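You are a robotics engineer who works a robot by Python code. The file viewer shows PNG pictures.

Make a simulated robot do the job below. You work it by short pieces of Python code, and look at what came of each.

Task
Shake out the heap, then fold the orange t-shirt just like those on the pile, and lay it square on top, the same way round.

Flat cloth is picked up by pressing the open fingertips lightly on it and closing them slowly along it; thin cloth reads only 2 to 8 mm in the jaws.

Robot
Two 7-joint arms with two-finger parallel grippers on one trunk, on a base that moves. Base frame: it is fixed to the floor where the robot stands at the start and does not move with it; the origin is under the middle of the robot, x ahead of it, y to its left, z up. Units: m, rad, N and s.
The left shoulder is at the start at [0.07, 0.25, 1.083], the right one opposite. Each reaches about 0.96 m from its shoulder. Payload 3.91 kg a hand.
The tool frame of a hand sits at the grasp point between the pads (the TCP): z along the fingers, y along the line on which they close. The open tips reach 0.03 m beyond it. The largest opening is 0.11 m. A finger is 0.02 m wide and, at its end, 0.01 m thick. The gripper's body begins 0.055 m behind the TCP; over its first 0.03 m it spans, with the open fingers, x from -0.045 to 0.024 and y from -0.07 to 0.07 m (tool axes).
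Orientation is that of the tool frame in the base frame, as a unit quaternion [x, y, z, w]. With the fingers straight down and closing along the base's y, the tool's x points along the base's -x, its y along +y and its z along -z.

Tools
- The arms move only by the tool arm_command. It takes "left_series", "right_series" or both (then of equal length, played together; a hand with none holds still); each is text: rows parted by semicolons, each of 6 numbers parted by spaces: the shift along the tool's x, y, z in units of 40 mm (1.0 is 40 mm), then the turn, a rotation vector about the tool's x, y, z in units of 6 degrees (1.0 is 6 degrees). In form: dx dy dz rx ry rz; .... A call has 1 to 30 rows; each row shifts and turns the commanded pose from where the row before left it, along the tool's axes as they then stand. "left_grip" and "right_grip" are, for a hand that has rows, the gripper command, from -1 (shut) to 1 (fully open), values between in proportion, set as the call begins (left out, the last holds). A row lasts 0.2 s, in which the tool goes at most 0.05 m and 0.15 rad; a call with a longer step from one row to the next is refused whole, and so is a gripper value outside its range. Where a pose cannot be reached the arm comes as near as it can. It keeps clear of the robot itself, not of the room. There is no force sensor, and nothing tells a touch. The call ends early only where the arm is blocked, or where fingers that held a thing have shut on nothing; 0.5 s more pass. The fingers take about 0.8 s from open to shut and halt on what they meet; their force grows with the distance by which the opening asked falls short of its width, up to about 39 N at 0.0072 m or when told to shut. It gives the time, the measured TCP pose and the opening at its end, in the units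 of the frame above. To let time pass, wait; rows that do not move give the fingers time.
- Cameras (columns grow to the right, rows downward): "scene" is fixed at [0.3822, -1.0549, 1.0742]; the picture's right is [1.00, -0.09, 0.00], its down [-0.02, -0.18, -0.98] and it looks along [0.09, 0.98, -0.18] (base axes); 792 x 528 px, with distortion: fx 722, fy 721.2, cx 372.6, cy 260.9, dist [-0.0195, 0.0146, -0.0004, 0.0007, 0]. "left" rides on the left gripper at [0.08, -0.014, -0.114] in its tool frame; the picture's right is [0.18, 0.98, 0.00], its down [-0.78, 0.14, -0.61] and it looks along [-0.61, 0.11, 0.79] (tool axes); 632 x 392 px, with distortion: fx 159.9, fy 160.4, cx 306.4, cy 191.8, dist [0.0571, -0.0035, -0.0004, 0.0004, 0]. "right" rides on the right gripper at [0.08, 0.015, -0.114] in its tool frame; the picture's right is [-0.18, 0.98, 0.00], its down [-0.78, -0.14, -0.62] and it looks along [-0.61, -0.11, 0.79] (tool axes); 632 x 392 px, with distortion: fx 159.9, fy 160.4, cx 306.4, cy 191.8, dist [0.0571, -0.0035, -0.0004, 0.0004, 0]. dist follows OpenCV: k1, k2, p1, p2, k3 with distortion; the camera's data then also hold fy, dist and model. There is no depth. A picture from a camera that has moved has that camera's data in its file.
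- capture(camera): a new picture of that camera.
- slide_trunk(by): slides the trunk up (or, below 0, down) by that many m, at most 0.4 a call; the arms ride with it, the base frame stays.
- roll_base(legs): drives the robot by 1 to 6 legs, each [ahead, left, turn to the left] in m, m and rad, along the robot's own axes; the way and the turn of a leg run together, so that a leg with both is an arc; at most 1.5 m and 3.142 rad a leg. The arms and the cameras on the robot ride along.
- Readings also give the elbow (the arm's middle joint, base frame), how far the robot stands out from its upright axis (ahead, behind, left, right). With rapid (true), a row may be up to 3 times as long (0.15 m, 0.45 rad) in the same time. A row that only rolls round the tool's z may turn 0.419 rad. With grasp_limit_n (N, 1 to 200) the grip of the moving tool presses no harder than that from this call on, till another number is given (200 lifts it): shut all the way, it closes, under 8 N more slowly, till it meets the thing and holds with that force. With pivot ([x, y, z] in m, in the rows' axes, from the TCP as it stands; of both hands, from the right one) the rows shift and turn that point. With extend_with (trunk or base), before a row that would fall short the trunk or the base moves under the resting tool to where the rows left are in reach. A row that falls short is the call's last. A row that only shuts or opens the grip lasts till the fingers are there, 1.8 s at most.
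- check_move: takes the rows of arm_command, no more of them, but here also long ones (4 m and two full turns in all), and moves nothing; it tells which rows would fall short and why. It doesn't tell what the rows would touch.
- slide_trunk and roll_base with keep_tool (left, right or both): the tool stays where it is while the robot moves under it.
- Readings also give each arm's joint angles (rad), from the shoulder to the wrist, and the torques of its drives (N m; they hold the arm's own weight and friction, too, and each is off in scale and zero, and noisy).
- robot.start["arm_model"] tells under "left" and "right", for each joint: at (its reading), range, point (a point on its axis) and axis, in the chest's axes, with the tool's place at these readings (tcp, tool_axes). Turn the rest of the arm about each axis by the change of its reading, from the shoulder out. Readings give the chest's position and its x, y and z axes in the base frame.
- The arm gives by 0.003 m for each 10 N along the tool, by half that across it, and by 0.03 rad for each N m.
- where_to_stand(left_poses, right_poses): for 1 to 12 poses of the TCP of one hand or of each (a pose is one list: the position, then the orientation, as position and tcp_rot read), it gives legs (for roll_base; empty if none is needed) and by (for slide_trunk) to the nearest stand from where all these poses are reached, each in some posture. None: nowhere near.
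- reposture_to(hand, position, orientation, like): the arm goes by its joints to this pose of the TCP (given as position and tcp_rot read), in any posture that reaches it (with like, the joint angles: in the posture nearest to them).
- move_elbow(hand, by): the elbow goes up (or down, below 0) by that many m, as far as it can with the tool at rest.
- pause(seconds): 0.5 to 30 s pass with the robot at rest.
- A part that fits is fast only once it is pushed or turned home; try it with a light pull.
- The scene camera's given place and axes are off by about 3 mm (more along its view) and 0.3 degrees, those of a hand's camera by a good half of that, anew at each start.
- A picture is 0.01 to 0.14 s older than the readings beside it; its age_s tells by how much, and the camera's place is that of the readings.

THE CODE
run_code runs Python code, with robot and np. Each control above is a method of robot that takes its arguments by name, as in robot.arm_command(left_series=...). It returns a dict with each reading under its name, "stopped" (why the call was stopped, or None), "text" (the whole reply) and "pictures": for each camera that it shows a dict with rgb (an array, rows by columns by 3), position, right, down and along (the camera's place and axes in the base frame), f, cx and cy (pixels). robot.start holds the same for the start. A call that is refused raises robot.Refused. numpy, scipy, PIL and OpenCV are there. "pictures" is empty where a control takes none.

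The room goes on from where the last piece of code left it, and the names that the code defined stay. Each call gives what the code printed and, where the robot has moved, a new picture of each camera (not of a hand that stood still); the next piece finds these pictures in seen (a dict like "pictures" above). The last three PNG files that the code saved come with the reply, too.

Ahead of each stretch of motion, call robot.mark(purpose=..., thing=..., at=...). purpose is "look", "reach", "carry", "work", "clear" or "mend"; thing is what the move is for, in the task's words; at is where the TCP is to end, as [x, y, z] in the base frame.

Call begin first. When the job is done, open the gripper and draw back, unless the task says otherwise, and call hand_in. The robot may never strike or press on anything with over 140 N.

Request:
begin()

```text
The code runs in /workdir/runs/start0.
clock: 0.0
left_position: [0.5749, -0.0451, 1.0381]
left_tcp_rot: [0.003, 1.0, 0.0, 0.0]
left_grip_width: 0.11
left_joint angles: [1.744, 0.182, -1.417, 1.468, -1.421, 1.768, -1.833]
left_joint torques: [37.0, 1.16, 13.95, -1.89, -0.08, -0.08, 0.15]
left_elbow: [0.4611, 0.3029, 1.154]
right_position: [0.3769, -0.5821, 1.0808]
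right_tcp_rot: [0.004, 1.0, -0.001, 0.0]
right_grip_width: 0.11
right_joint angles: [0.464, 2.072, -0.344, 1.883, 2.04, -1.585, 0.124]
right_joint torques: [4.22, 17.81, 8.84, -3.83, 0.1, -0.05, -0.23]
right_elbow: [0.0031, -0.6041, 1.258]
trunk travel left (down, up): [-0.518, 0.422]
robot x, y, heading: [-0.0008, -0.0004, 0.0]
stands out: [0.62, 0.29, 0.37, 0.68]
chest position: [0.0034, -0.002, 1.0827]
chest axes: [[1.0, 0.0, -0.0031], [0.0, 1.0, 0.0019], [0.0031, -0.0019, 1.0]]
at 0 s; pictures: scene, right, left
```

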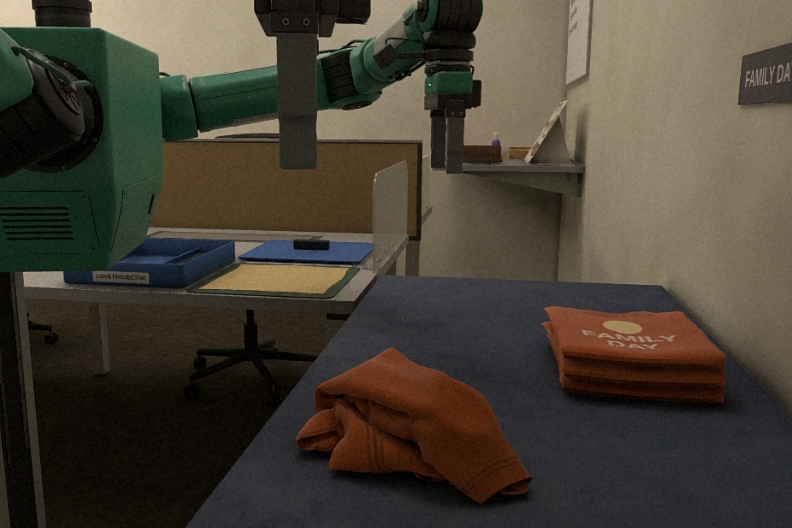

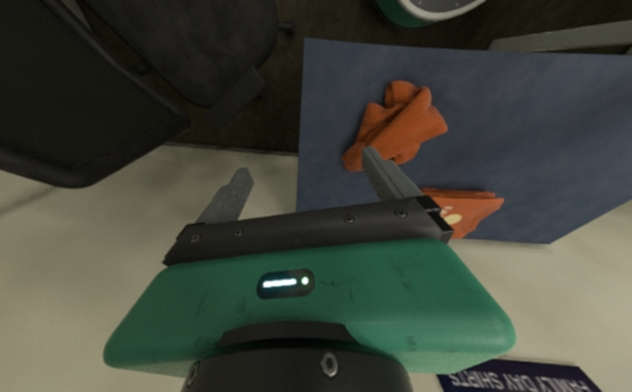

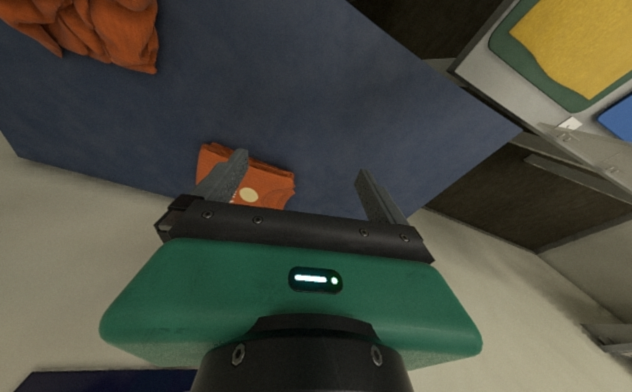

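```python
import numpy as np, cv2, os
from PIL import Image
st=robot.start
print(st.keys())
for k,v in st['pictures'].items():
    print(k,{a:(b if a!='rgb' else b.shape) for a,b in v.items()})
print(st['arm_model'])
print(os.getcwd(), os.listdir('.'))
sc=st['pictures']['scene']['rgb']
def up(img,x0,y0,x1,y1,s,name,gain=1.0):
    c=img[y0:y1,x0:x1].astype(np.float32)*gain
    c=cv2.resize(np.clip(c,0,255).astype(np.uint8),None,fx=s,fy=s,interpolation=cv2.INTER_CUBIC)
    Image.fromarray(c).save(name)
up(sc,520,280,760,430,5,'a.png',1.7)
up(sc,280,330,560,520,4,'b.png',1.7)
up(st['pictures']['left']['rgb'],170,120,330,230,6,'c.png',1.4)
```

```text
dict_keys(['stopped', 'text', 'clock', 'left_position', 'left_tcp_rot', 'left_grip_width', 'left_joint angles', 'left_joint torques', 'left_elbow', 'right_position', 'right_tcp_rot', 'right_grip_width', 'right_joint angles', 'right_joint torques', 'right_elbow', 'trunk travel left (down, up)', 'robot x, y, heading', 'stands out', 'chest position', 'chest axes', 'pictures', 'arm_model'])
scene {'position': array([ 0.3822, -1.0549,  1.0742]), 'right': array([ 0.9962, -0.0872,  0.    ]), 'down': array([-0.0161, -0.1842, -0.9828]), 'along': array([ 0.0857,  0.979 , -0.1849]), 'f': 722.0, 'cx': 372.6, 'cy': 260.9, 'fy': 721.2, 'dist': array([-0.0195,  0.0146, -0.0004,  0.0007,  0.    ]), 'model': 'radial', 'age_s': 0.105, 'rgb': (528, 792, 3)}
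right {'position': array([ 0.2982, -0.5663,  1.1941]), 'right': array([ 0.1895,  0.9819, -0.0017]), 'down': array([ 0.7745, -0.1484,  0.6148]), 'along': array([ 0.6035, -0.1178, -0.7886]), 'f': 159.9, 'cx': 306.4, 'cy': 191.8, 'fy': 160.4, 'dist': array([ 0.0571, -0.0035, -0.0004,  0.0004,  0.    ]), 'model': 'radial', 'age_s': 0.085, 'rgb': (392, 632, 3)}
left {'position': array([ 0.4957, -0.0592,  1.1515]), 'right': array([-1.696e-01,  9.855e-01,  7.000e-04]), 'down': array([0.7781, 0.1335, 0.6138]), 'along': array([ 0.6048,  0.1047, -0.7895]), 'f': 159.9, 'cx': 306.4, 'cy': 191.8, 'fy': 160.4, 'dist': array([ 0.0571, -0.0035, -0.0004,  0.0004,  0.    ]), 'model': 'radial', 'age_s': 0.107, 'rgb': (392, 632, 3)}
{'left': {'at': [1.74323, 0.18099, -1.41668, 1.46765, -1.42, 1.76749, -1.83329], 'range': [[-1.15192, 2.96706], [-0.40143, 2.56563], [-2.56563, 2.56563], [0.03491, 2.51327], [-2.86234, 2.86234], [-2.00713, 2.00713], [-3.00197, 3.00197]], 'point': [[0.0667, 0.1765, 0.0002], [0.0667, 0.2521, 0.0], [0.1829, 0.2737, 0.0206], [0.4571, 0.3048, 0.0723], [0.5053, 0.1981, 0.0991], [0.5675, -0.0404, 0.1496], [0.5678, -0.0406, 0.0946]], 'axis': [[0.0, -1.0, 0.0019], [-0.1746, 0.0019, 0.9846], [-0.9686, -0.1803, -0.1714], [0.1997, -0.1529, -0.9679], [-0.2472, 0.9479, -0.2008], [0.9674, 0.2532, 0.0043], [-0.0055, 0.0042, 1.0]], 'slides': [False, False, False, False, False, False, False], 'tcp': [0.5686, -0.0412, -0.0404], 'tool_axes': [[-1.0, 0.0065, -0.0056], [0.0066, 1.0, -0.0042], [0.0055, -0.0042, -1.0]]}, 'right': {'at': [0.46391, 2.07205, -0.34418, 1.88286, 2.04081, -1.58493, 0.12444], 'range': [[-1.15192, 2.96706], [-0.40143, 2.56563], [-2.56563, 2.56563], [0.03491, 2.51327], [-2.86234, 2.86234], [-2.00713, 2.00713], [-3.00197, 3.00197]], 'point': [[0.0667, -0.1723, 0.0009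], [0.0667, -0.2479, 0.001], [0.0407, -0.353, 0.0527], [-0.0004, -0.6016, 0.1766], [0.1191, -0.6056, 0.1881], [0.369, -0.5767, 0.1931], [0.3693, -0.5771, 0.1381]], 'axis': [[0.0, -1.0, 0.0019], [-0.893, -0.0009, -0.4501], [-0.2163, -0.8761, 0.4309], [-0.0702, 0.4541, 0.8882], [0.9932, 0.1149, 0.0198], [0.1148, -0.9934, 0.007], [0.0065, -0.0063, -1.0]], 'slides': [False, False, False, False, False, False, False], 'tcp': [0.3702, -0.5779, 0.0031], 'tool_axes': [[-0.9999, 0.0094, -0.0065], [0.0094, 0.9999, -0.0062], [0.0065, -0.0063, -1.0]]}}
/workdir/runs/start0 ['now.json', '.link', '.new', '.mark', '.shown', 'printed.txt', 'pics']
at 0 s; pictures: a.png, b.png, c.png
```

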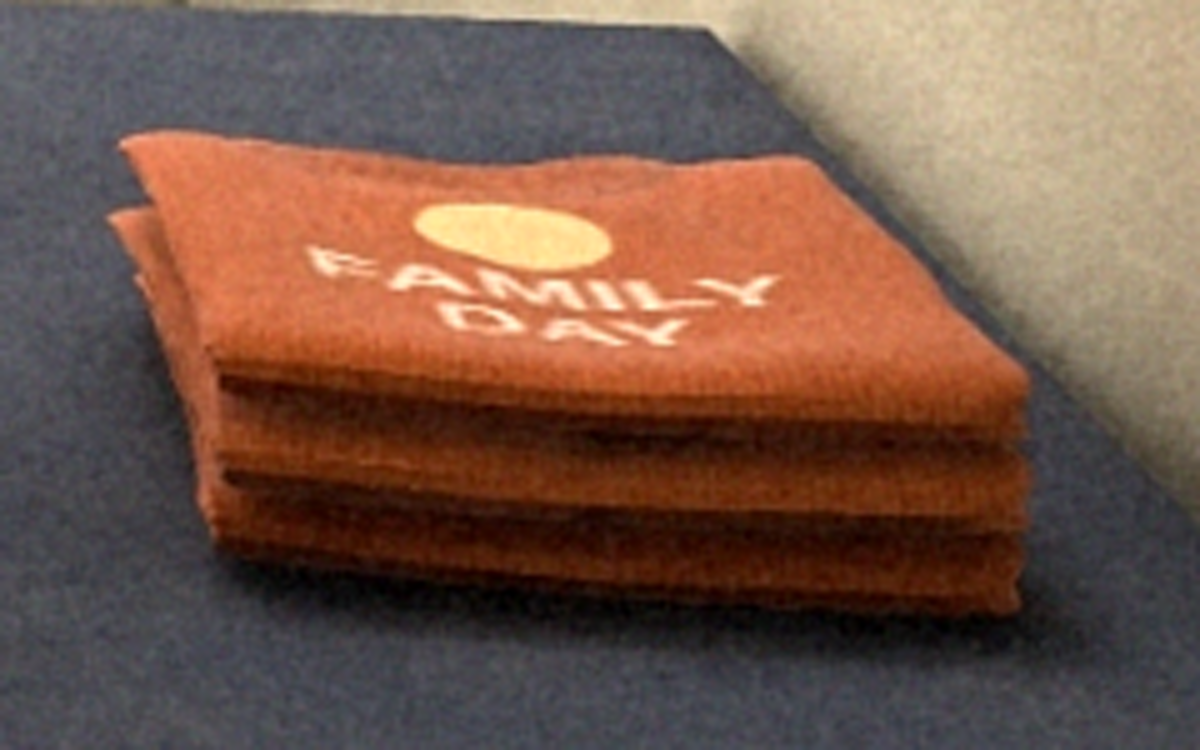

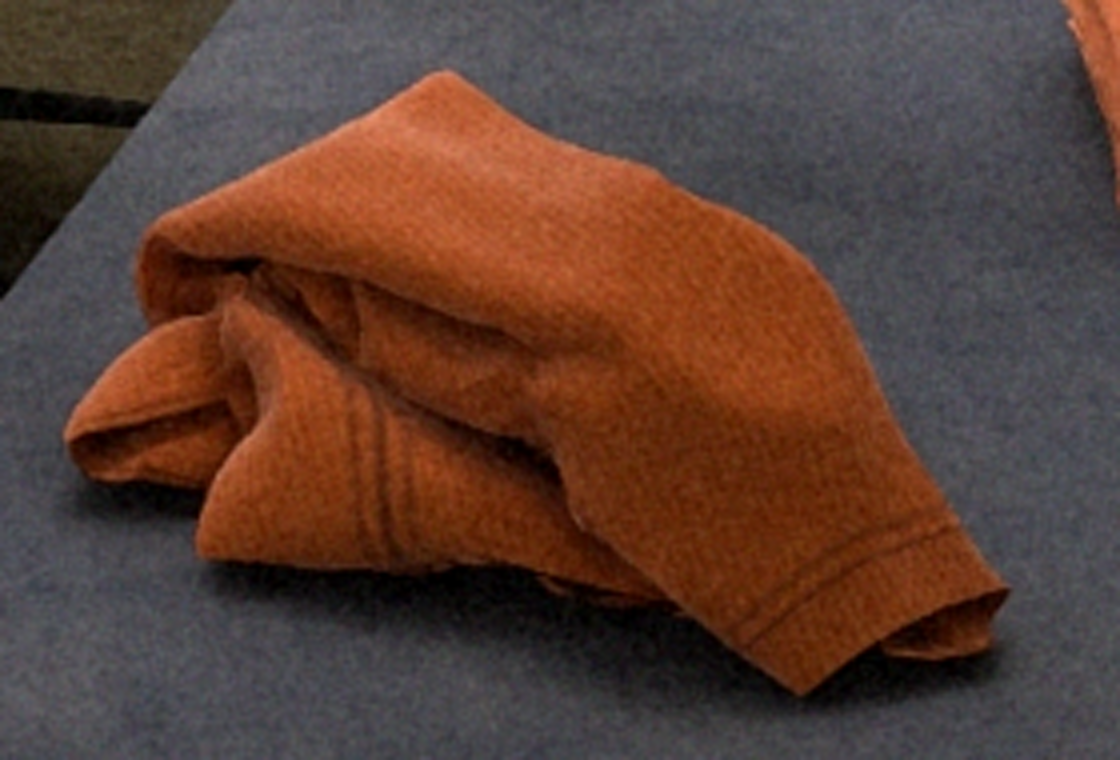

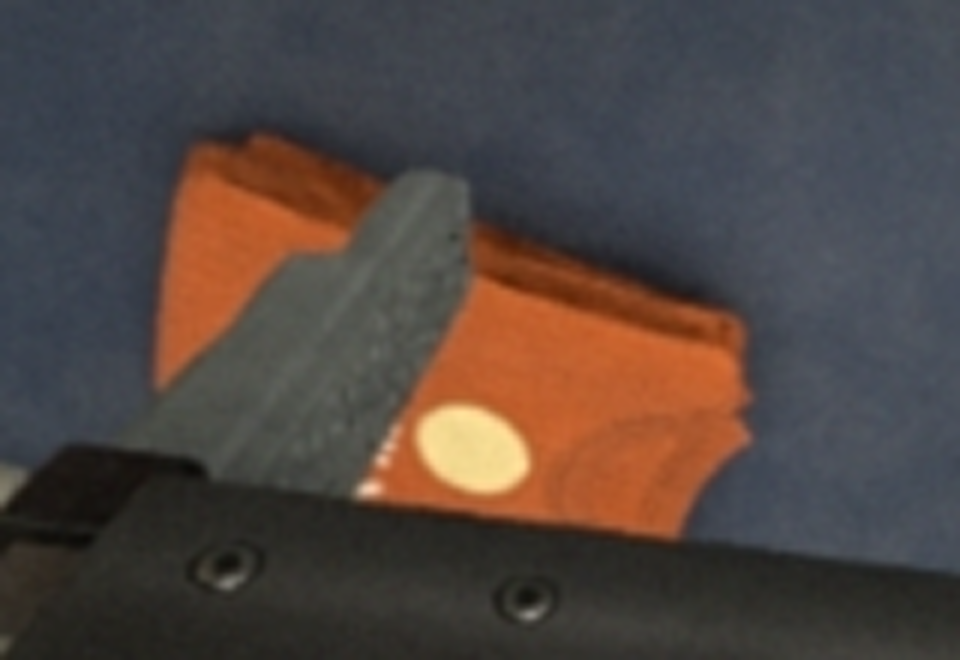

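```python
def Kof(c): return np.array([[c['f'],0,c['cx']],[0,c.get('fy',c['f']),c['cy']],[0,0,1.]])
def Rof(c):
    R=np.array([c['right'],c['down'],c['along']],float)
    u,s,vt=np.linalg.svd(R); return u@vt
def ray(c,px):
    p=cv2.undistortPointsIter(np.array([[px]],float),Kof(c),np.array(c['dist'],float),None,None,(3,100,1e-9))[0,0]
    d=Rof(c).T@np.array([p[0],p[1],1.]); return np.array(c['position'],float),d/np.linalg.norm(d)
def onz(c,px,z):
    o,d=ray(c,px); return o+d*(z-o[2])/d[2]
def proj(c,P):
    P=np.atleast_2d(np.array(P,float)); q=(P-c['position'])@Rof(c).T
    x=q[:,0]/q[:,2]; y=q[:,1]/q[:,2]; k1,k2,p1,p2,k3=c['dist']; r2=x*x+y*y
    f=1+k1*r2+k2*r2**2+k3*r2**3
    xd=x*f+2*p1*x*y+p2*(r2+2*x*x); yd=y*f+p1*(r2+2*y*y)+2*p2*x*y
    out=np.stack([c['f']*xd+c['cx'],c.get('fy',c['f'])*yd+c['cy']],1)
    out[(q[:,2]<=0.01)|(r2>9)]=-1000
    return out
def tri(*obs):
    A=np.zeros((3,3));b=np.zeros(3);rs=[]
    for c,px in obs:
        o,d=ray(c,px);M=np.eye(3)-np.outer(d,d);A+=M;b+=M@o;rs.append((o,M))
    P=np.linalg.solve(A,b); return P.round(4),[round(float(np.linalg.norm(M@(P-o))),4) for o,M in rs]
P0=st['pictures'];S,L,R=P0['scene'],P0['left'],P0['right']
print('far near-corner',tri((S,(381,276)),(L,(524,131))))
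print('far wall corner',tri((S,(663,286)),(R,(549,244))))
print('near wall corner',tri((L,(18,156)),(R,(296,215))))
print('sun',tri((S,(622.5,327.2)),(L,(248.8,195)),(R,(452,218))))
print('sleeve',tri((S,(532,477.5)),(R,(350,171))))
def ortho(c,z,x0,x1,y0,y1,res=0.001,gain=1.5,grid=0.05):
    # picture: up = +x , left = +y
    xs=np.arange(x1,x0,-res); ys=np.arange(y1,y0,-res)
    X,Y=np.meshgrid(xs,ys,indexing='ij')
    P=np.stack([X.ravel(),Y.ravel(),np.full(X.size,z)],1)
    uv=proj(c,P).astype(np.float32).reshape(X.shape+(2,))
    im=cv2.remap(c['rgb'],uv[...,0],uv[...,1],cv2.INTER_CUBIC)
    im=np.clip(im.astype(np.float32)*gain,0,255).astype(np.uint8).copy()
    if grid:
        ov=im.copy()
        for x in np.arange(np.ceil(x0/grid)*grid,x1,grid):
            r=int(round((x1-x)/res)); cv2.line(ov,(0,r),(im.shape[1],r),(255,255,255),1)
        for y in np.arange(np.ceil(y0/grid)*grid,y1,grid):
            r=int(round((y1-y)/res)); cv2.line(ov,(r,0),(r,im.shape[0]),(255,255,255),1)
        im=cv2.addWeighted(ov,0.25,im,0.75,0)
        for x in np.arange(np.ceil(x0/grid)*grid,x1,grid):
            r=int(round((x1-x)/res)); cv2.putText(im,'%.2f'%x,(2,r-2),0,0.4,(255,255,0),1)
        for y in np.arange(np.ceil(y0/grid)*grid,y1,grid):
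            r=int(round((y1-y)/res)); cv2.putText(im,'%.2f'%y,(r-15,12),0,0.35,(0,255,255),1)
    return im
def save(im,n): Image.fromarray(im).save(n)
```

```text
far near-corner (array([0.5379, 0.4502, 0.7566]), [0.0059, 0.0059])
far wall corner (array([1.0745, 0.2788, 0.7623]), [0.0, 0.0])
near wall corner (array([ 0.7909, -0.7063,  0.7392]), [0.0253, 0.0253])
sun (array([ 0.7927, -0.1673,  0.8106]), [0.0016, 0.0015, 0.0023])
sleeve (array([ 0.571 , -0.4843,  0.77  ]), [0.0015, 0.0015])
at 0 s; pictures: none, as the robot has not moved
```

```python
for n,c in (('a.png',S),('b.png',L),('c.png',R)):
    save(ortho(c,0.758,0.1,1.2,-0.9,0.6,0.0013,grid=0.1),n)
```

```text
at 0 s; pictures: a.png, b.png, c.png
```

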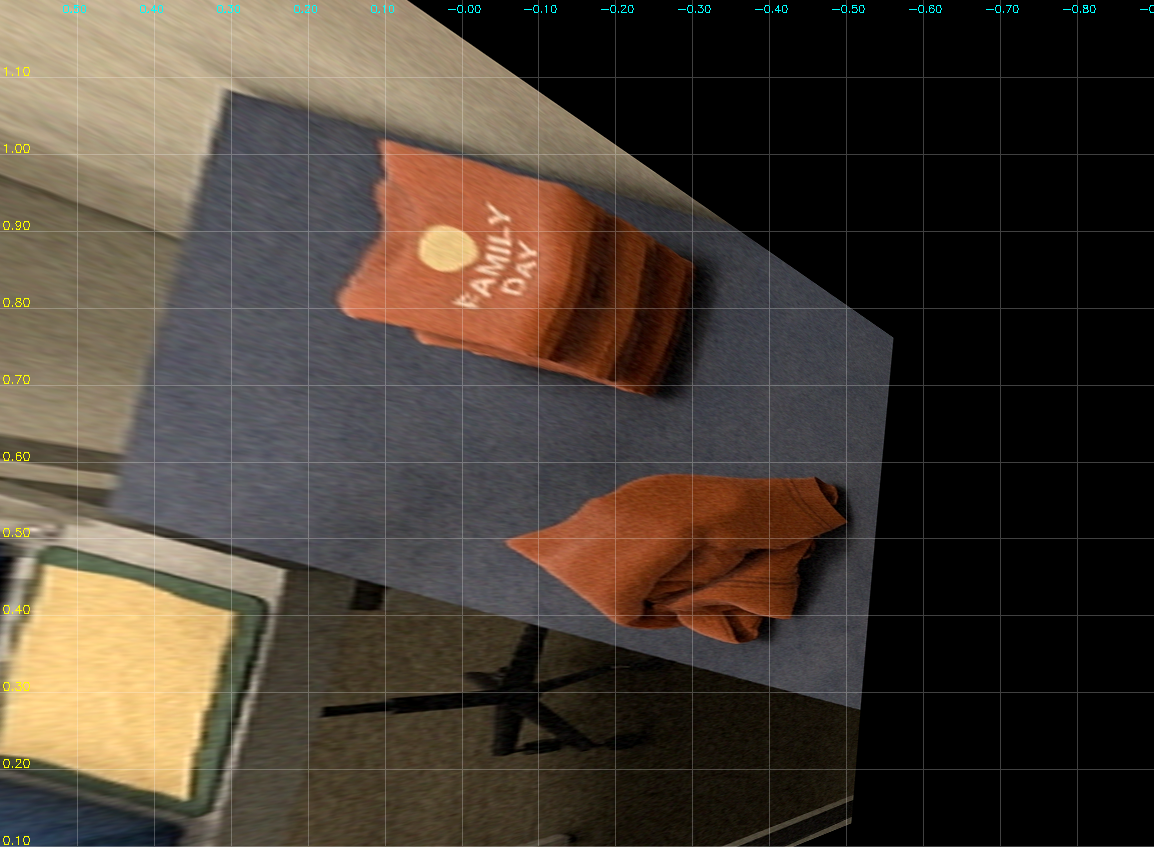

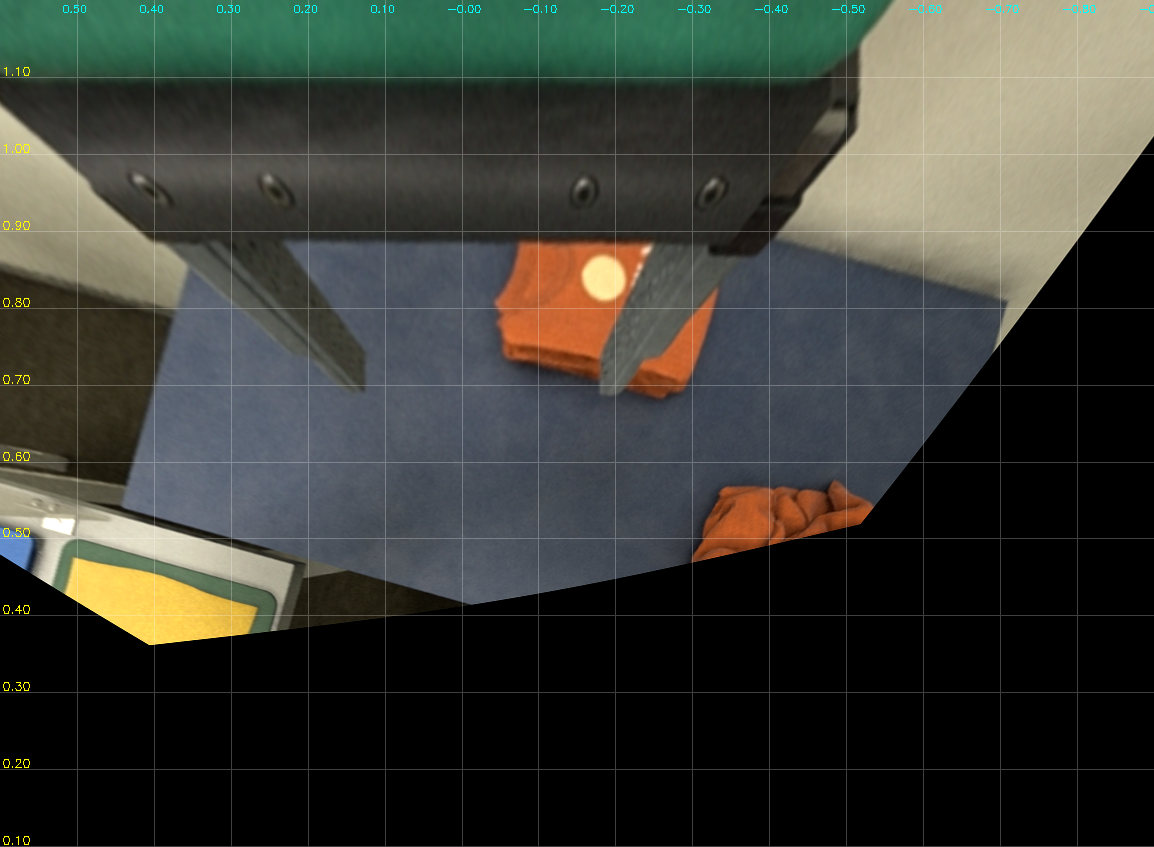

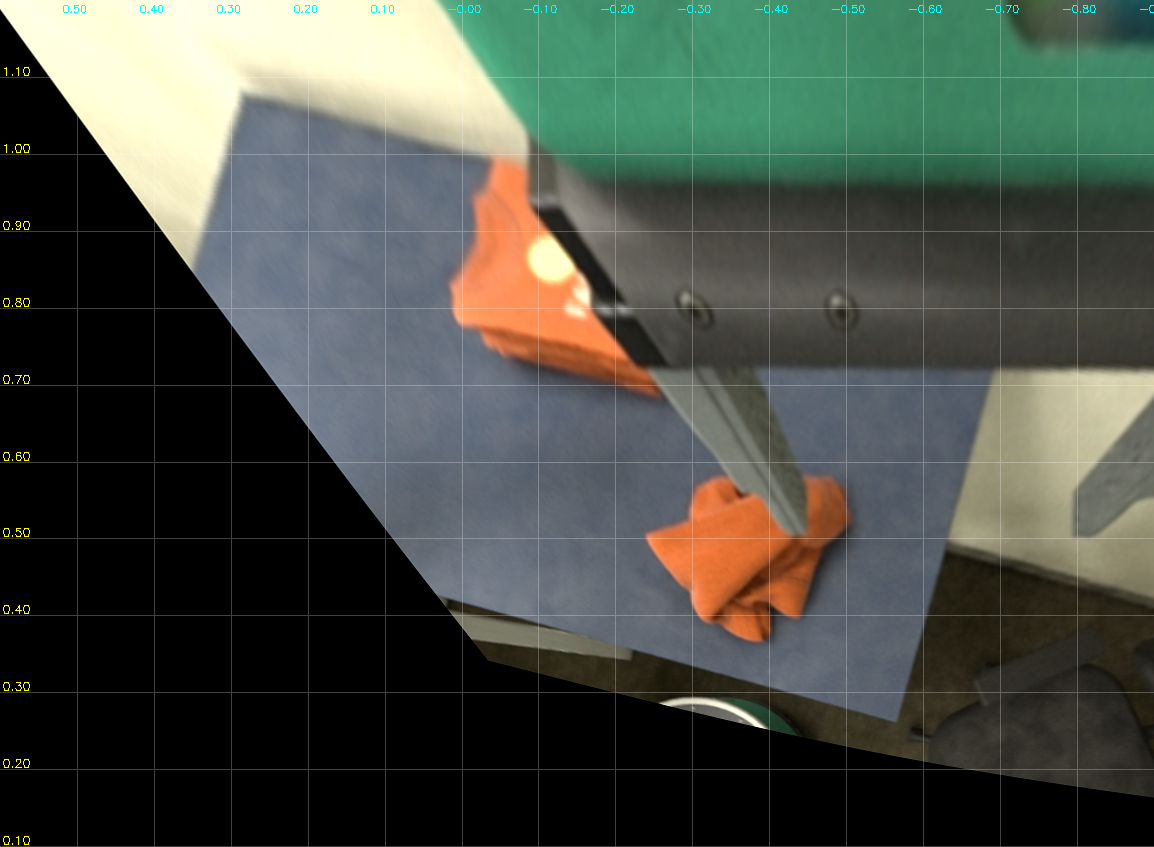

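```python
def cap(cam,n=1):
    ims=[]
    for i in range(n):
        r=robot.capture(camera=cam); c=r['pictures'][cam]; ims.append(c['rgb'].astype(np.float32))
    c=dict(c); c['rgb']=np.clip(np.mean(ims,0)+0.5,0,255).astype(np.uint8)
    if n>1: c['noise']=float(np.abs(ims[0]-ims[1]).mean())
    return c
S=cap('scene',8);R=cap('right',6);L=cap('left',6)
print(S['noise'],R['noise'])
def crop(c,x0,y0,x1,y1,s,name=None,gain=1.5,ticks=20):
    img=c['rgb'] if isinstance(c,dict) else c
    x0=max(0,int(x0));y0=max(0,int(y0));x1=min(img.shape[1],int(x1));y1=min(img.shape[0],int(y1))
    im=cv2.resize(np.clip(img[y0:y1,x0:x1].astype(np.float32)*gain,0,255).astype(np.uint8),None,fx=s,fy=s,interpolation=cv2.INTER_CUBIC)
    if ticks:
        for x in range((x0//ticks+1)*ticks,x1,ticks):
            X=int((x-x0+0.5)*s); cv2.line(im,(X,0),(X,8),(0,255,255),1); cv2.putText(im,str(x),(X-12,20),0,0.4,(0,255,255),1)
        for y in range((y0//ticks+1)*ticks,y1,ticks):
            Y=int((y-y0+0.5)*s); cv2.line(im,(0,Y),(8,Y),(255,255,0),1); cv2.putText(im,str(y),(10,Y+4),0,0.4,(255,255,0),1)
    if name: save(im,name)
    return im
crop(S,280,330,560,520,4.5,'a.png',2.0)
crop(R,330,70,460,185,8,'b.png',1.5,10)
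crop(L,0,0,180,90,7,'c.png',1.8,10)
```

```text
2.9455037117004395 2.022543430328369
at 0 s; pictures: a.png, b.png, c.png
```

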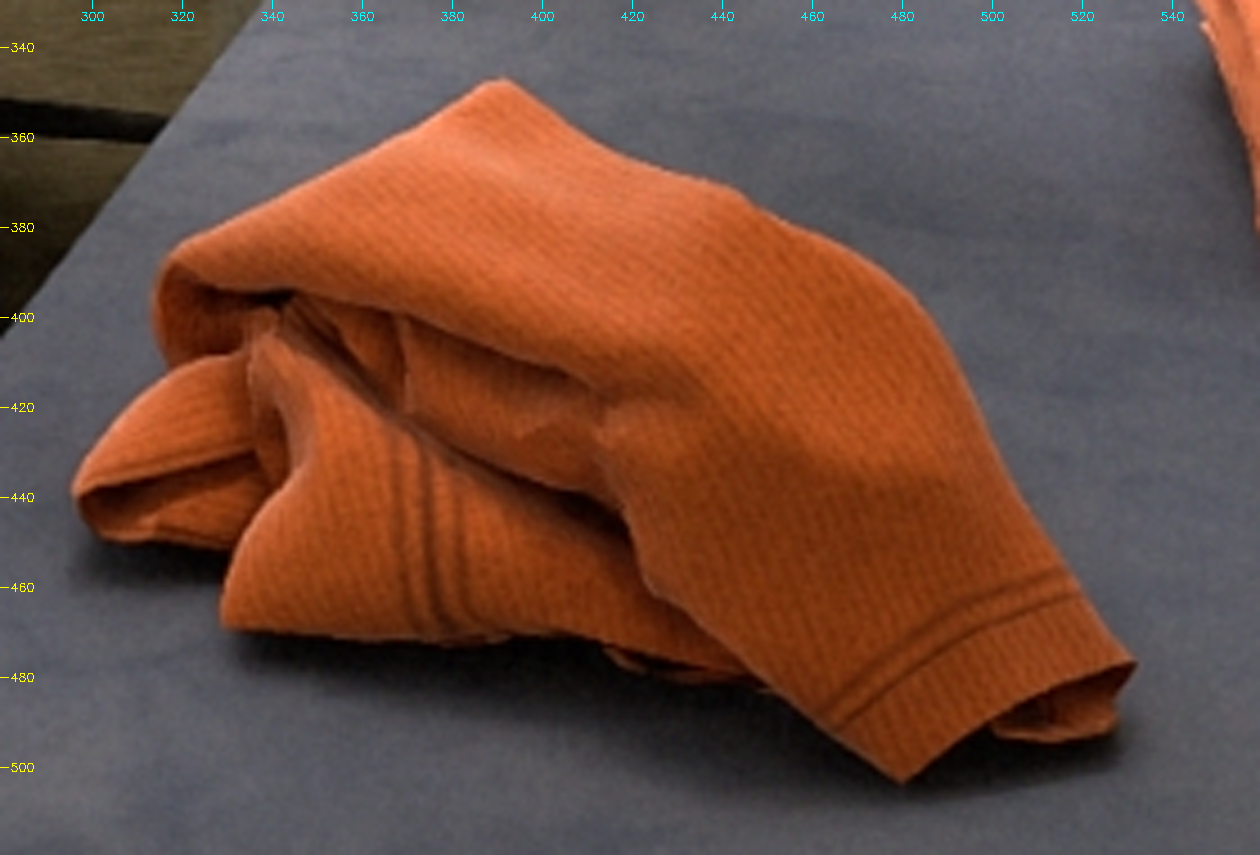

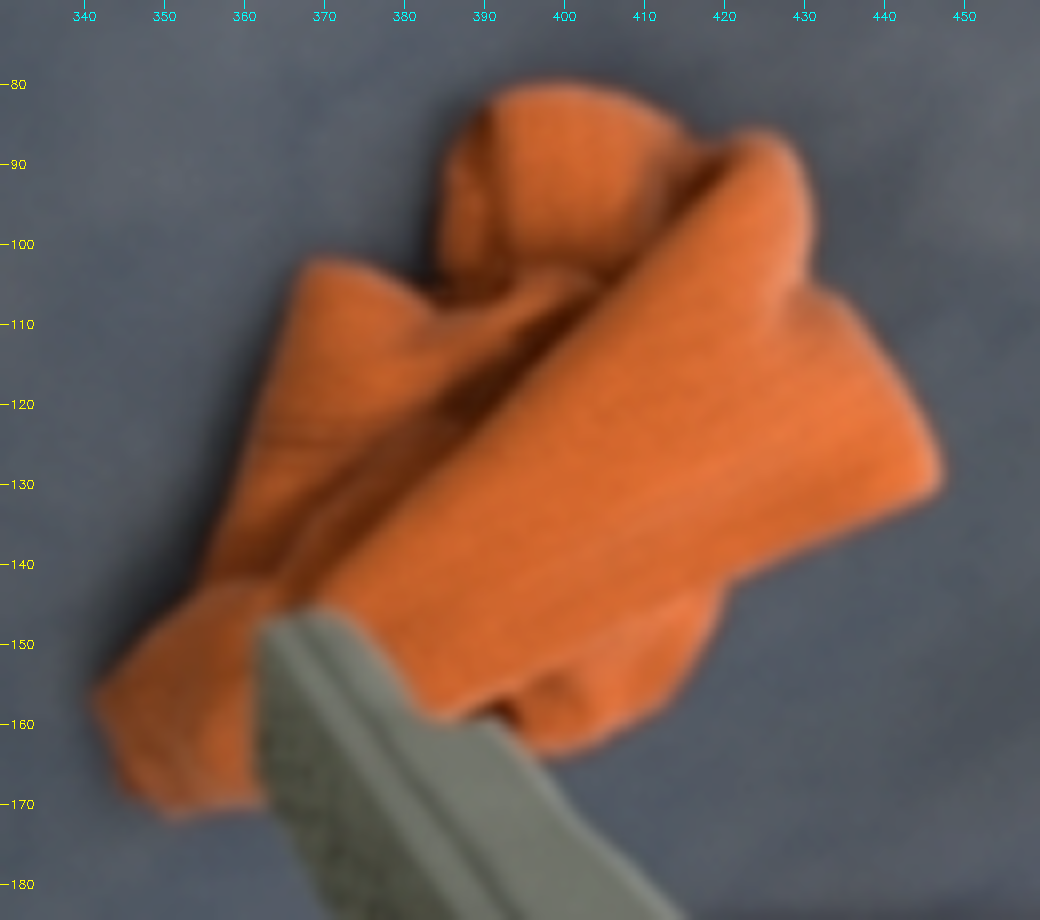

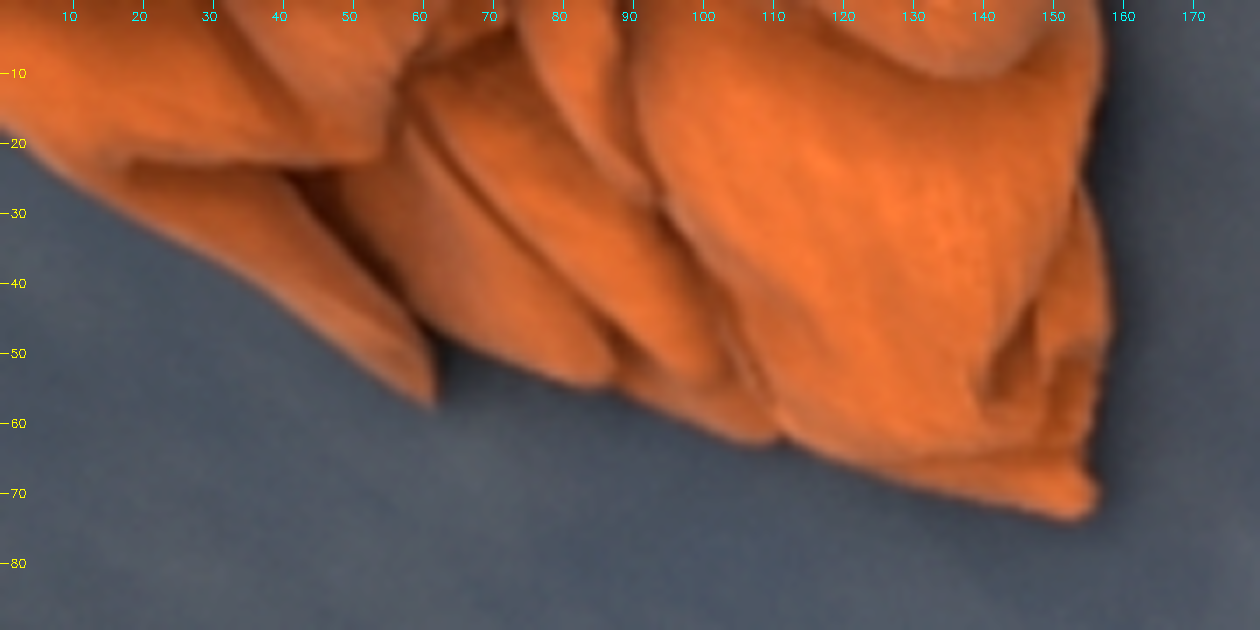

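```python
from scipy.optimize import least_squares
from scipy.spatial.transform import Rotation as Rot, Slerp
from scipy.ndimage import map_coordinates, gaussian_filter
def edge_pts(c,A,B,n=25,w=5):
    img=c['rgb'].astype(float); out=[]
    for t in np.linspace(0,1,n):
        P=np.array(A)*(1-t)+np.array(B)*t; Q=P+(np.array(B)-np.array(A))*0.01
        p,q=proj(c,[P,Q]); d=(q-p)/np.linalg.norm(q-p); nn=np.array([-d[1],d[0]])
        if not(8<p[0]<img.shape[1]-8 and 8<p[1]<img.shape[0]-8): continue
        s=np.arange(-w,w+.01,.25); pts=p+s[:,None]*nn
        v=np.stack([map_coordinates(img[...,k],[pts[:,1],pts[:,0]],order=1) for k in range(3)],1)
        g=np.linalg.norm(np.gradient(gaussian_filter(v,(2,0)),axis=0),axis=1); i=g.argmax()
        out.append(pts[i])
    return out
def T2B(u,v,z,th=np.radians(-15)): return np.array([u*np.cos(th)-v*np.sin(th),u*np.sin(th)+v*np.cos(th),z])
z0=0.758
E=[('near',S,edge_pts(S,T2B(.402,-.4,z0),T2B(.402,.25,z0))),('near',R,edge_pts(R,T2B(.402,-.46,z0),T2B(.402,-.0,z0))),('near',L,edge_pts(L,T2B(.402,.12,z0),T2B(.402,.28,z0))),
('right',R,edge_pts(R,T2B(.42,-.478,z0),T2B(.8,-.478,z0))),('right',L,edge_pts(L,T2B(.9,-.478,z0),T2B(.96,-.478,z0),8)),
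('left',S,edge_pts(S,T2B(.45,.565,z0),T2B(.94,.565,z0))),('left',L,edge_pts(L,T2B(.45,.565,z0),T2B(.68,.565,z0))),('left',R,edge_pts(R,T2B(.76,.565,z0),T2B(.95,.565,z0))),
('far',S,edge_pts(S,T2B(.967,.3,z0),T2B(.967,.55,z0))),('far',L,edge_pts(L,T2B(.967,-.46,z0),T2B(.967,-.2,z0))),('far',R,edge_pts(R,T2B(.967,.3,z0),T2B(.967,.55,z0)))]
def res(p):
    z,th,un,uf,vr,vl=p; r=[]
    for nm,c,pts in E:
        for px in pts:
            P=onz(c,px,z); u=P[0]*np.cos(th)+P[1]*np.sin(th); v=-P[0]*np.sin(th)+P[1]*np.cos(th)
            Q={'near':T2B(un,v,z,th),'far':T2B(uf,v,z,th),'right':T2B(u,vr,z,th),'left':T2B(u,vl,z,th)}[nm]
            dd=T2B(0,1,0,th) if nm in('near','far') else T2B(1,0,0,th)
            o,d=ray(c,px); n=np.cross(Q-o,dd); n/=np.linalg.norm(n); r.append(n@d/0.005)
    return r
s=least_squares(res,[.758,np.radians(-15),.402,.967,-.478,.565],loss='soft_l1'); print(s.x,np.degrees(s.x[1]),np.std(s.fun))
print('tip',tri((S,(532,477)),(L,(62,57.5)),(R,(351,171.5))))
print('fold corner',tri((S,(480,503)),(R,(341,157))))
print('peak',tri((S,(391,347)),(R,(447,129))))
print('left corner',tri((S,(329,468)),(R,(368,102))))
crop(S,530,290,740,420,6,'a.png',1.8)
crop(L,180,130,310,220,9,'b.png',1.4,10)
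crop(R,410,175,515,250,10,'c.png',1.4,10)
```

```text
[ 0.75779817 -0.26855805  0.40246822  0.96793644 -0.47604821  0.57077295] -15.387242859102113 0.48873142597948593
tip (array([ 0.5748, -0.4779,  0.7652]), [0.0024, 0.0022, 0.0027])
fold corner (array([ 0.5212, -0.5076,  0.7623]), [0.0005, 0.0005])
peak (array([ 0.4675, -0.2959,  0.8332]), [0.0017, 0.0017])
left corner (array([ 0.3951, -0.4395,  0.7649]), [0.0008, 0.0008])
at 0 s; pictures: a.png, b.png, c.png
```

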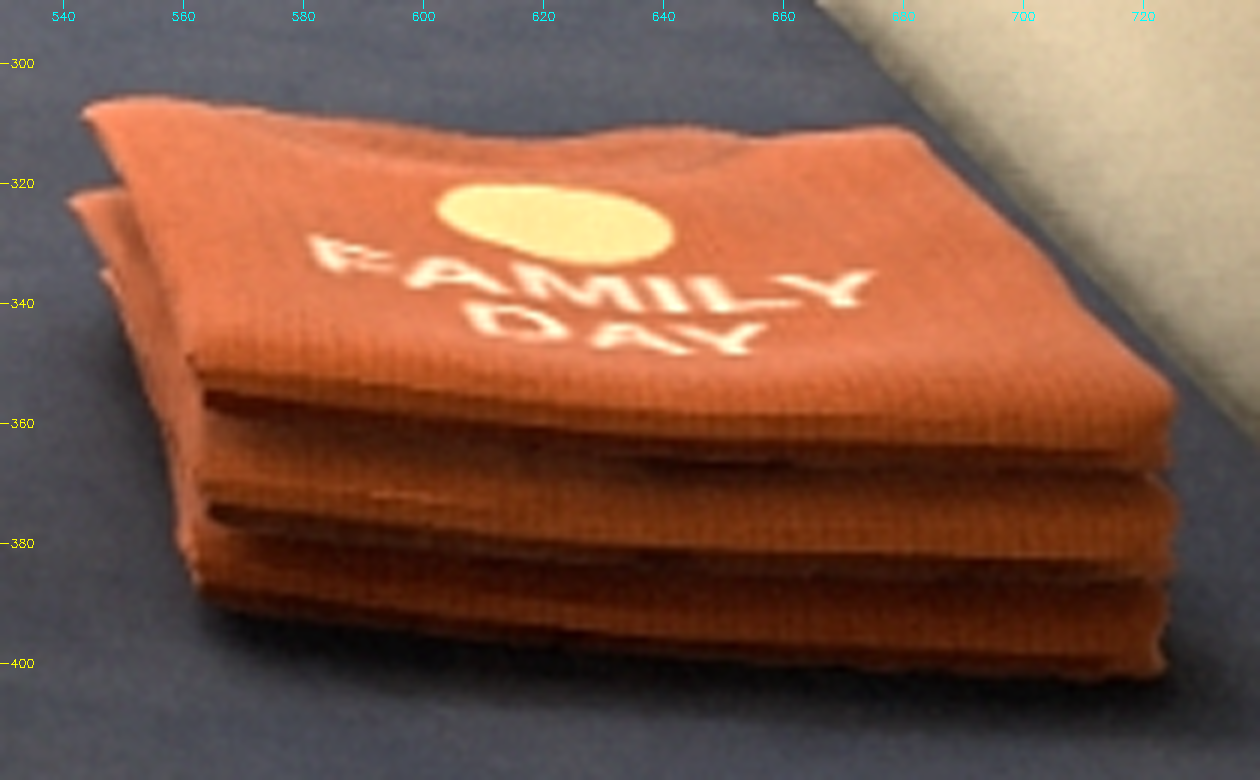

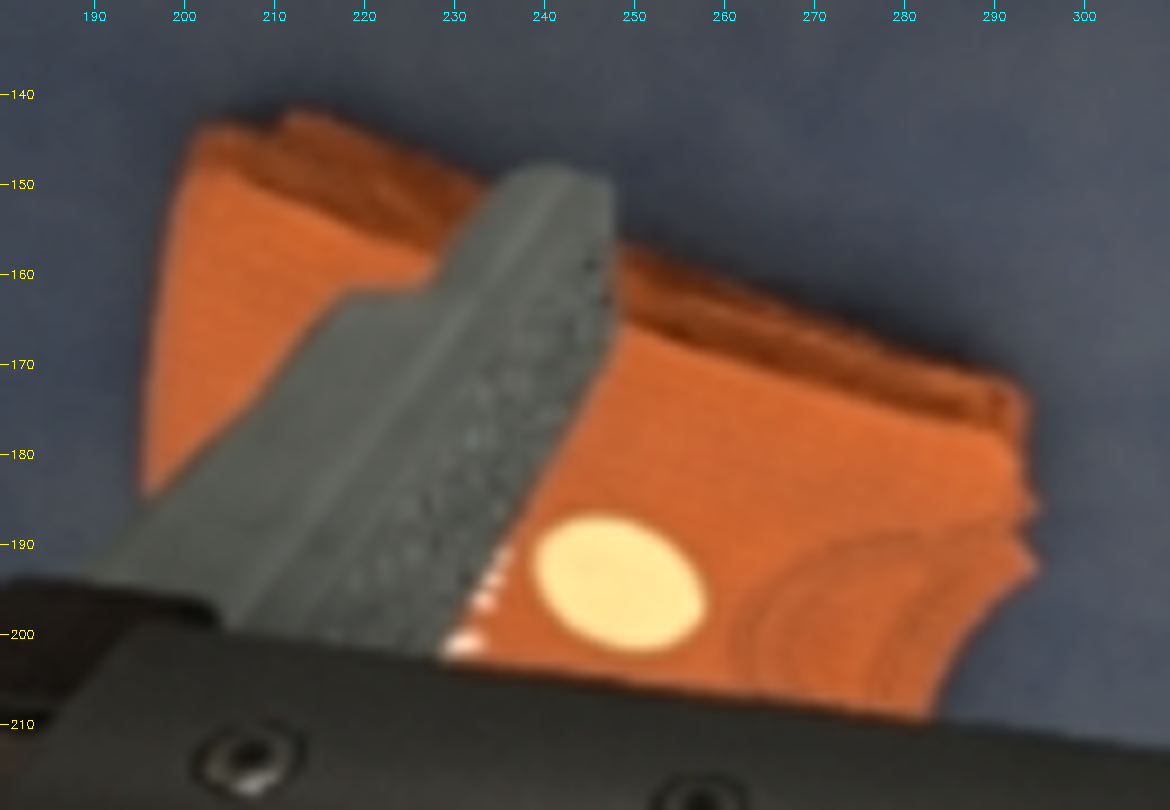

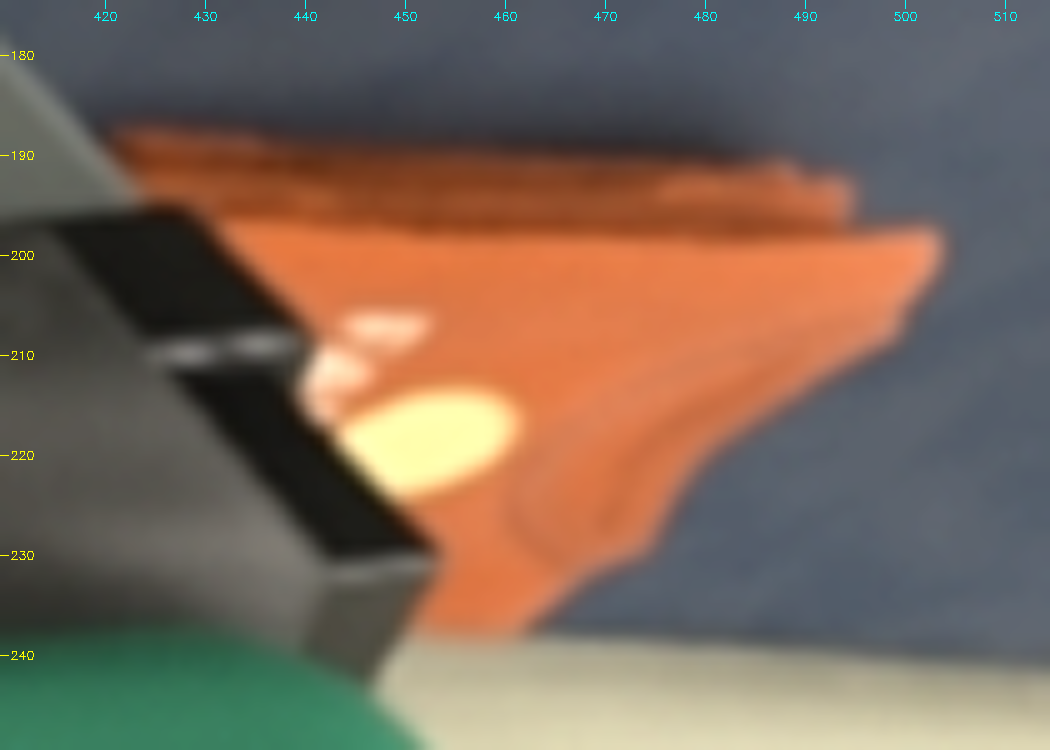

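```python
TH=-0.26856; ZT=0.758
RT=Rot.from_euler('z',TH).as_matrix()   # table -> base
def B(p): return RT@np.array(p,float)
def T(p): return RT.T@np.array(p,float)
def tc(c):  # camera in table axes
    d=dict(c)
    for k in('position','right','down','along'): d[k]=T(c[k])
    return d
St,Lt,Rt=tc(S),tc(L),tc(R)
S0,L0,R0=St,Lt,Rt
print('sun',tri((St,(622.3,326.8)),(Lt,(248.3,194.3)),(Rt,(451.5,218))))
print('top near-collar corner',tri((St,(543.5,307)),(Rt,(503.5,198))))
print('top near-fold corner',tri((St,(561.5,350)),(Lt,(201.5,148))))
print('top far-collar', tri((St,(682,311)),(Rt,(460,238))))
for px in [(562,388),(724,402)]: print(onz(St,px,ZT+0.003))
for px in [(725,355),(682,311),(561.5,350),(543.5,307)]: print(onz(St,px,0.812))
save(np.hstack([ortho(St,0.812,0.65,1.0,-0.15,0.22,0.0008),ortho(Lt,0.812,0.65,1.0,-0.15,0.22,0.0008),ortho(Rt,0.812,0.65,1.0,-0.15,0.22,0.0008)]),'a.png')
AM=st['arm_model']
def fk(h,q,full=False):
    m=AM[h]; Rr=np.eye(3); t=np.zeros(3); pts=[]
    for i in range(7):
        a=np.array(m['axis'][i]);a=a/np.linalg.norm(a);p=np.array(m['point'][i])
        pts.append(Rr@p+t)
        Ri=Rot.from_rotvec(a*(q[i]-m['at'][i])).as_matrix()
        t=t+Rr@(p-Ri@p); Rr=Rr@Ri
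    P=Rr@np.array(m['tcp'])+t; Ro=Rr@np.array(m['tool_axes']).T
    return (P,Ro,pts) if full else (P,Ro)
for h in('left','right'):
    P,Ro,pts=fk(h,st[h+'_joint angles'],True); print(h,P,np.linalg.norm(pts[1]-pts[3]),np.linalg.norm(pts[3]-pts[5]),np.linalg.norm(pts[5]-P))
print(T([0.5748,-0.4779,0.7652]),T([0.5212,-0.5076,0.76]),T([0.4675,-0.2959,0.833]))
print(T(st['left_position']),T(st['right_position']))
import inspect
print([a for a in dir(robot) if not a.startswith('_')])
```

```text
sun (array([0.8078, 0.047 , 0.811 ]), [0.002, 0.0012, 0.0025])
top near-collar corner (array([0.7087, 0.1202, 0.817 ]), [0.0002, 0.0002])
top near-fold corner (array([ 0.7204, -0.0701,  0.8127]), [0.0002, 0.0002])
top far-collar (array([0.8979, 0.1249, 0.8179]), [0.0007, 0.0007])
[ 0.72453106 -0.0576159   0.761     ]
[ 0.90505848 -0.07139636  0.761     ]
[ 0.90654673 -0.0537694   0.812     ]
[0.90466036 0.15147841 0.812     ]
[ 0.72077845 -0.06758089  0.812     ]
[0.70974708 0.14006079 0.812     ]
left [ 0.56898105 -0.04055595 -0.04010016] 0.40052058573008775 0.3705758908897012 0.19000486836127664
right [ 0.37022303 -0.57797958  0.00315057] 0.4005514449807743 0.37060574689114767 0.19000757880015395
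[ 0.68100329 -0.30824985  0.7652    ] [ 0.63720533 -0.35110762  0.76      ] [ 0.52925708 -0.16124516  0.833     ]
[0.56625911 0.10906254 1.0381    ] [ 0.51784599 -0.46122614  1.0808    ]
['Refused', 'start']
at 0 s; pictures: a.png
```

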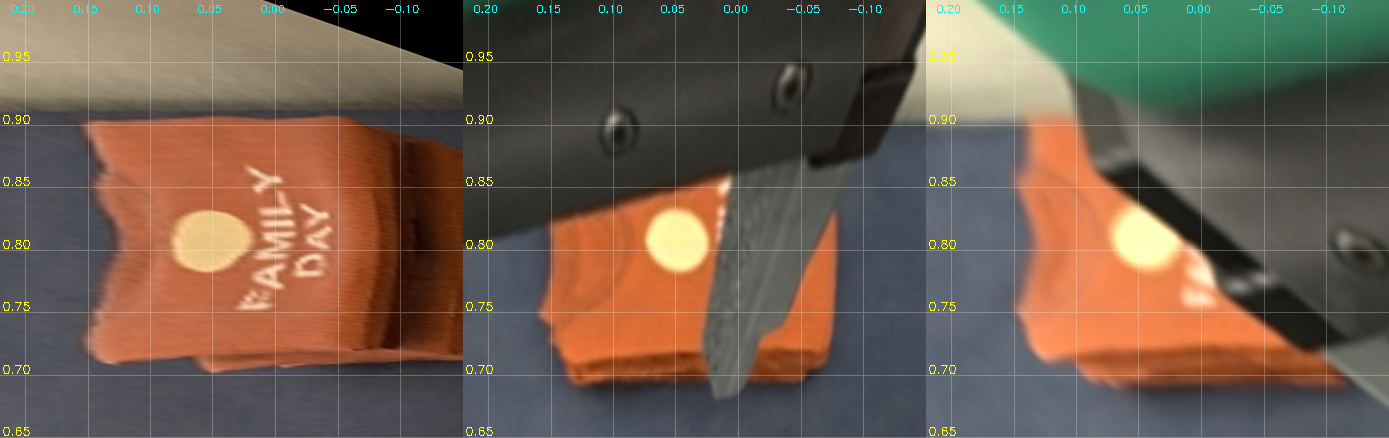

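```python
last=dict(st)
def upd(r):
    global last
    for k,v in r.items():
        if k!='pictures': last[k]=v
    return r
def pose(h):  # in table axes
    return T(last[h+'_position']), RT.T@Rot.from_quat(last[h+'_tcp_rot']).as_matrix()
def show():
    for h in('left','right'):
        p,Rm=pose(h); print(h,'p',p.round(4),'z',Rm[:,2].round(2),'y',Rm[:,1].round(2),'w',last[h+'_grip_width'],'q',np.round(last[h+'_joint angles'],2),'elb',T(last[h+'_elbow']).round(2))
    print('clock',last['clock'],'stopped',last['stopped'],'chest',T(last['chest position']).round(3))
def mark(purpose,thing,at): robot.mark(purpose=purpose,thing=thing,at=[float(x) for x in B(at)])
def ctab(cam,n=5): return tc(cap(cam,n))
d=B([0.07,-0.10,0]); a=Rot.from_euler('z',-TH/2).apply(d)/0.997
mark('reach','orange t-shirt',[0.447,-0.68,1.08])
r=upd(robot.roll_base(legs=[[float(a[0]),float(a[1]),TH]])); print(r['text']); show()
St,Lt,Rt=ctab('scene'),ctab('left'),ctab('right')
save(ortho(Lt,0.78,0.38,0.98,-0.5,0.25,0.0007),'a.png')
```

```text
clock: 1.9
left_position: [0.5859, -0.3056, 1.0384]
left_tcp_rot: [0.134, 0.991, 0.0, -0.001]
left_grip_width: 0.11
left_joint angles: [1.744, 0.182, -1.417, 1.466, -1.419, 1.768, -1.834]
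left_joint torques: [35.83, 0.32, 13.28, -1.75, -0.12, -0.09, -0.04]
left_elbow: [0.5649, 0.0589, 1.1542]
right_position: [0.2557, -0.773, 1.0811]
right_tcp_rot: [0.135, 0.991, -0.001, 0.0]
right_grip_width: 0.11
right_joint angles: [0.463, 2.072, -0.342, 1.881, 2.042, -1.587, 0.126]
right_joint torques: [2.68, 18.11, 8.65, -4.36, -0.11, -0.03, -0.18]
right_elbow: [-0.111, -0.698, 1.2581]
trunk travel left (down, up): [-0.518, 0.422]
robot x, y, heading: [0.0419, -0.1143, -0.26]
stands out: [0.62, 0.29, 0.37, 0.68]
chest position: [0.0446, -0.1161, 1.0826]
chest axes: [[0.9659, -0.2589, -0.003], [0.2589, 0.9659, 0.0014], [0.0025, -0.0021, 1.0]]
left p [ 0.646  -0.1392  1.0384] z [-0. -0. -1.] y [ 0.  1. -0.] w 0.11 q [ 1.74  0.18 -1.42  1.47 -1.42  1.77 -1.83] elb [0.53 0.21 1.15]
right p [ 0.4516 -0.6774  1.0811] z [ 0. -0. -1.] y [ 0.  1. -0.] w 0.11 q [ 0.46  2.07 -0.34  1.88  2.04 -1.59  0.13] elb [ 0.08 -0.7   1.26]
clock 1.9 stopped None chest [ 0.074 -0.1    1.083]
at 2 s; pictures: scene, right, left, a.png
```

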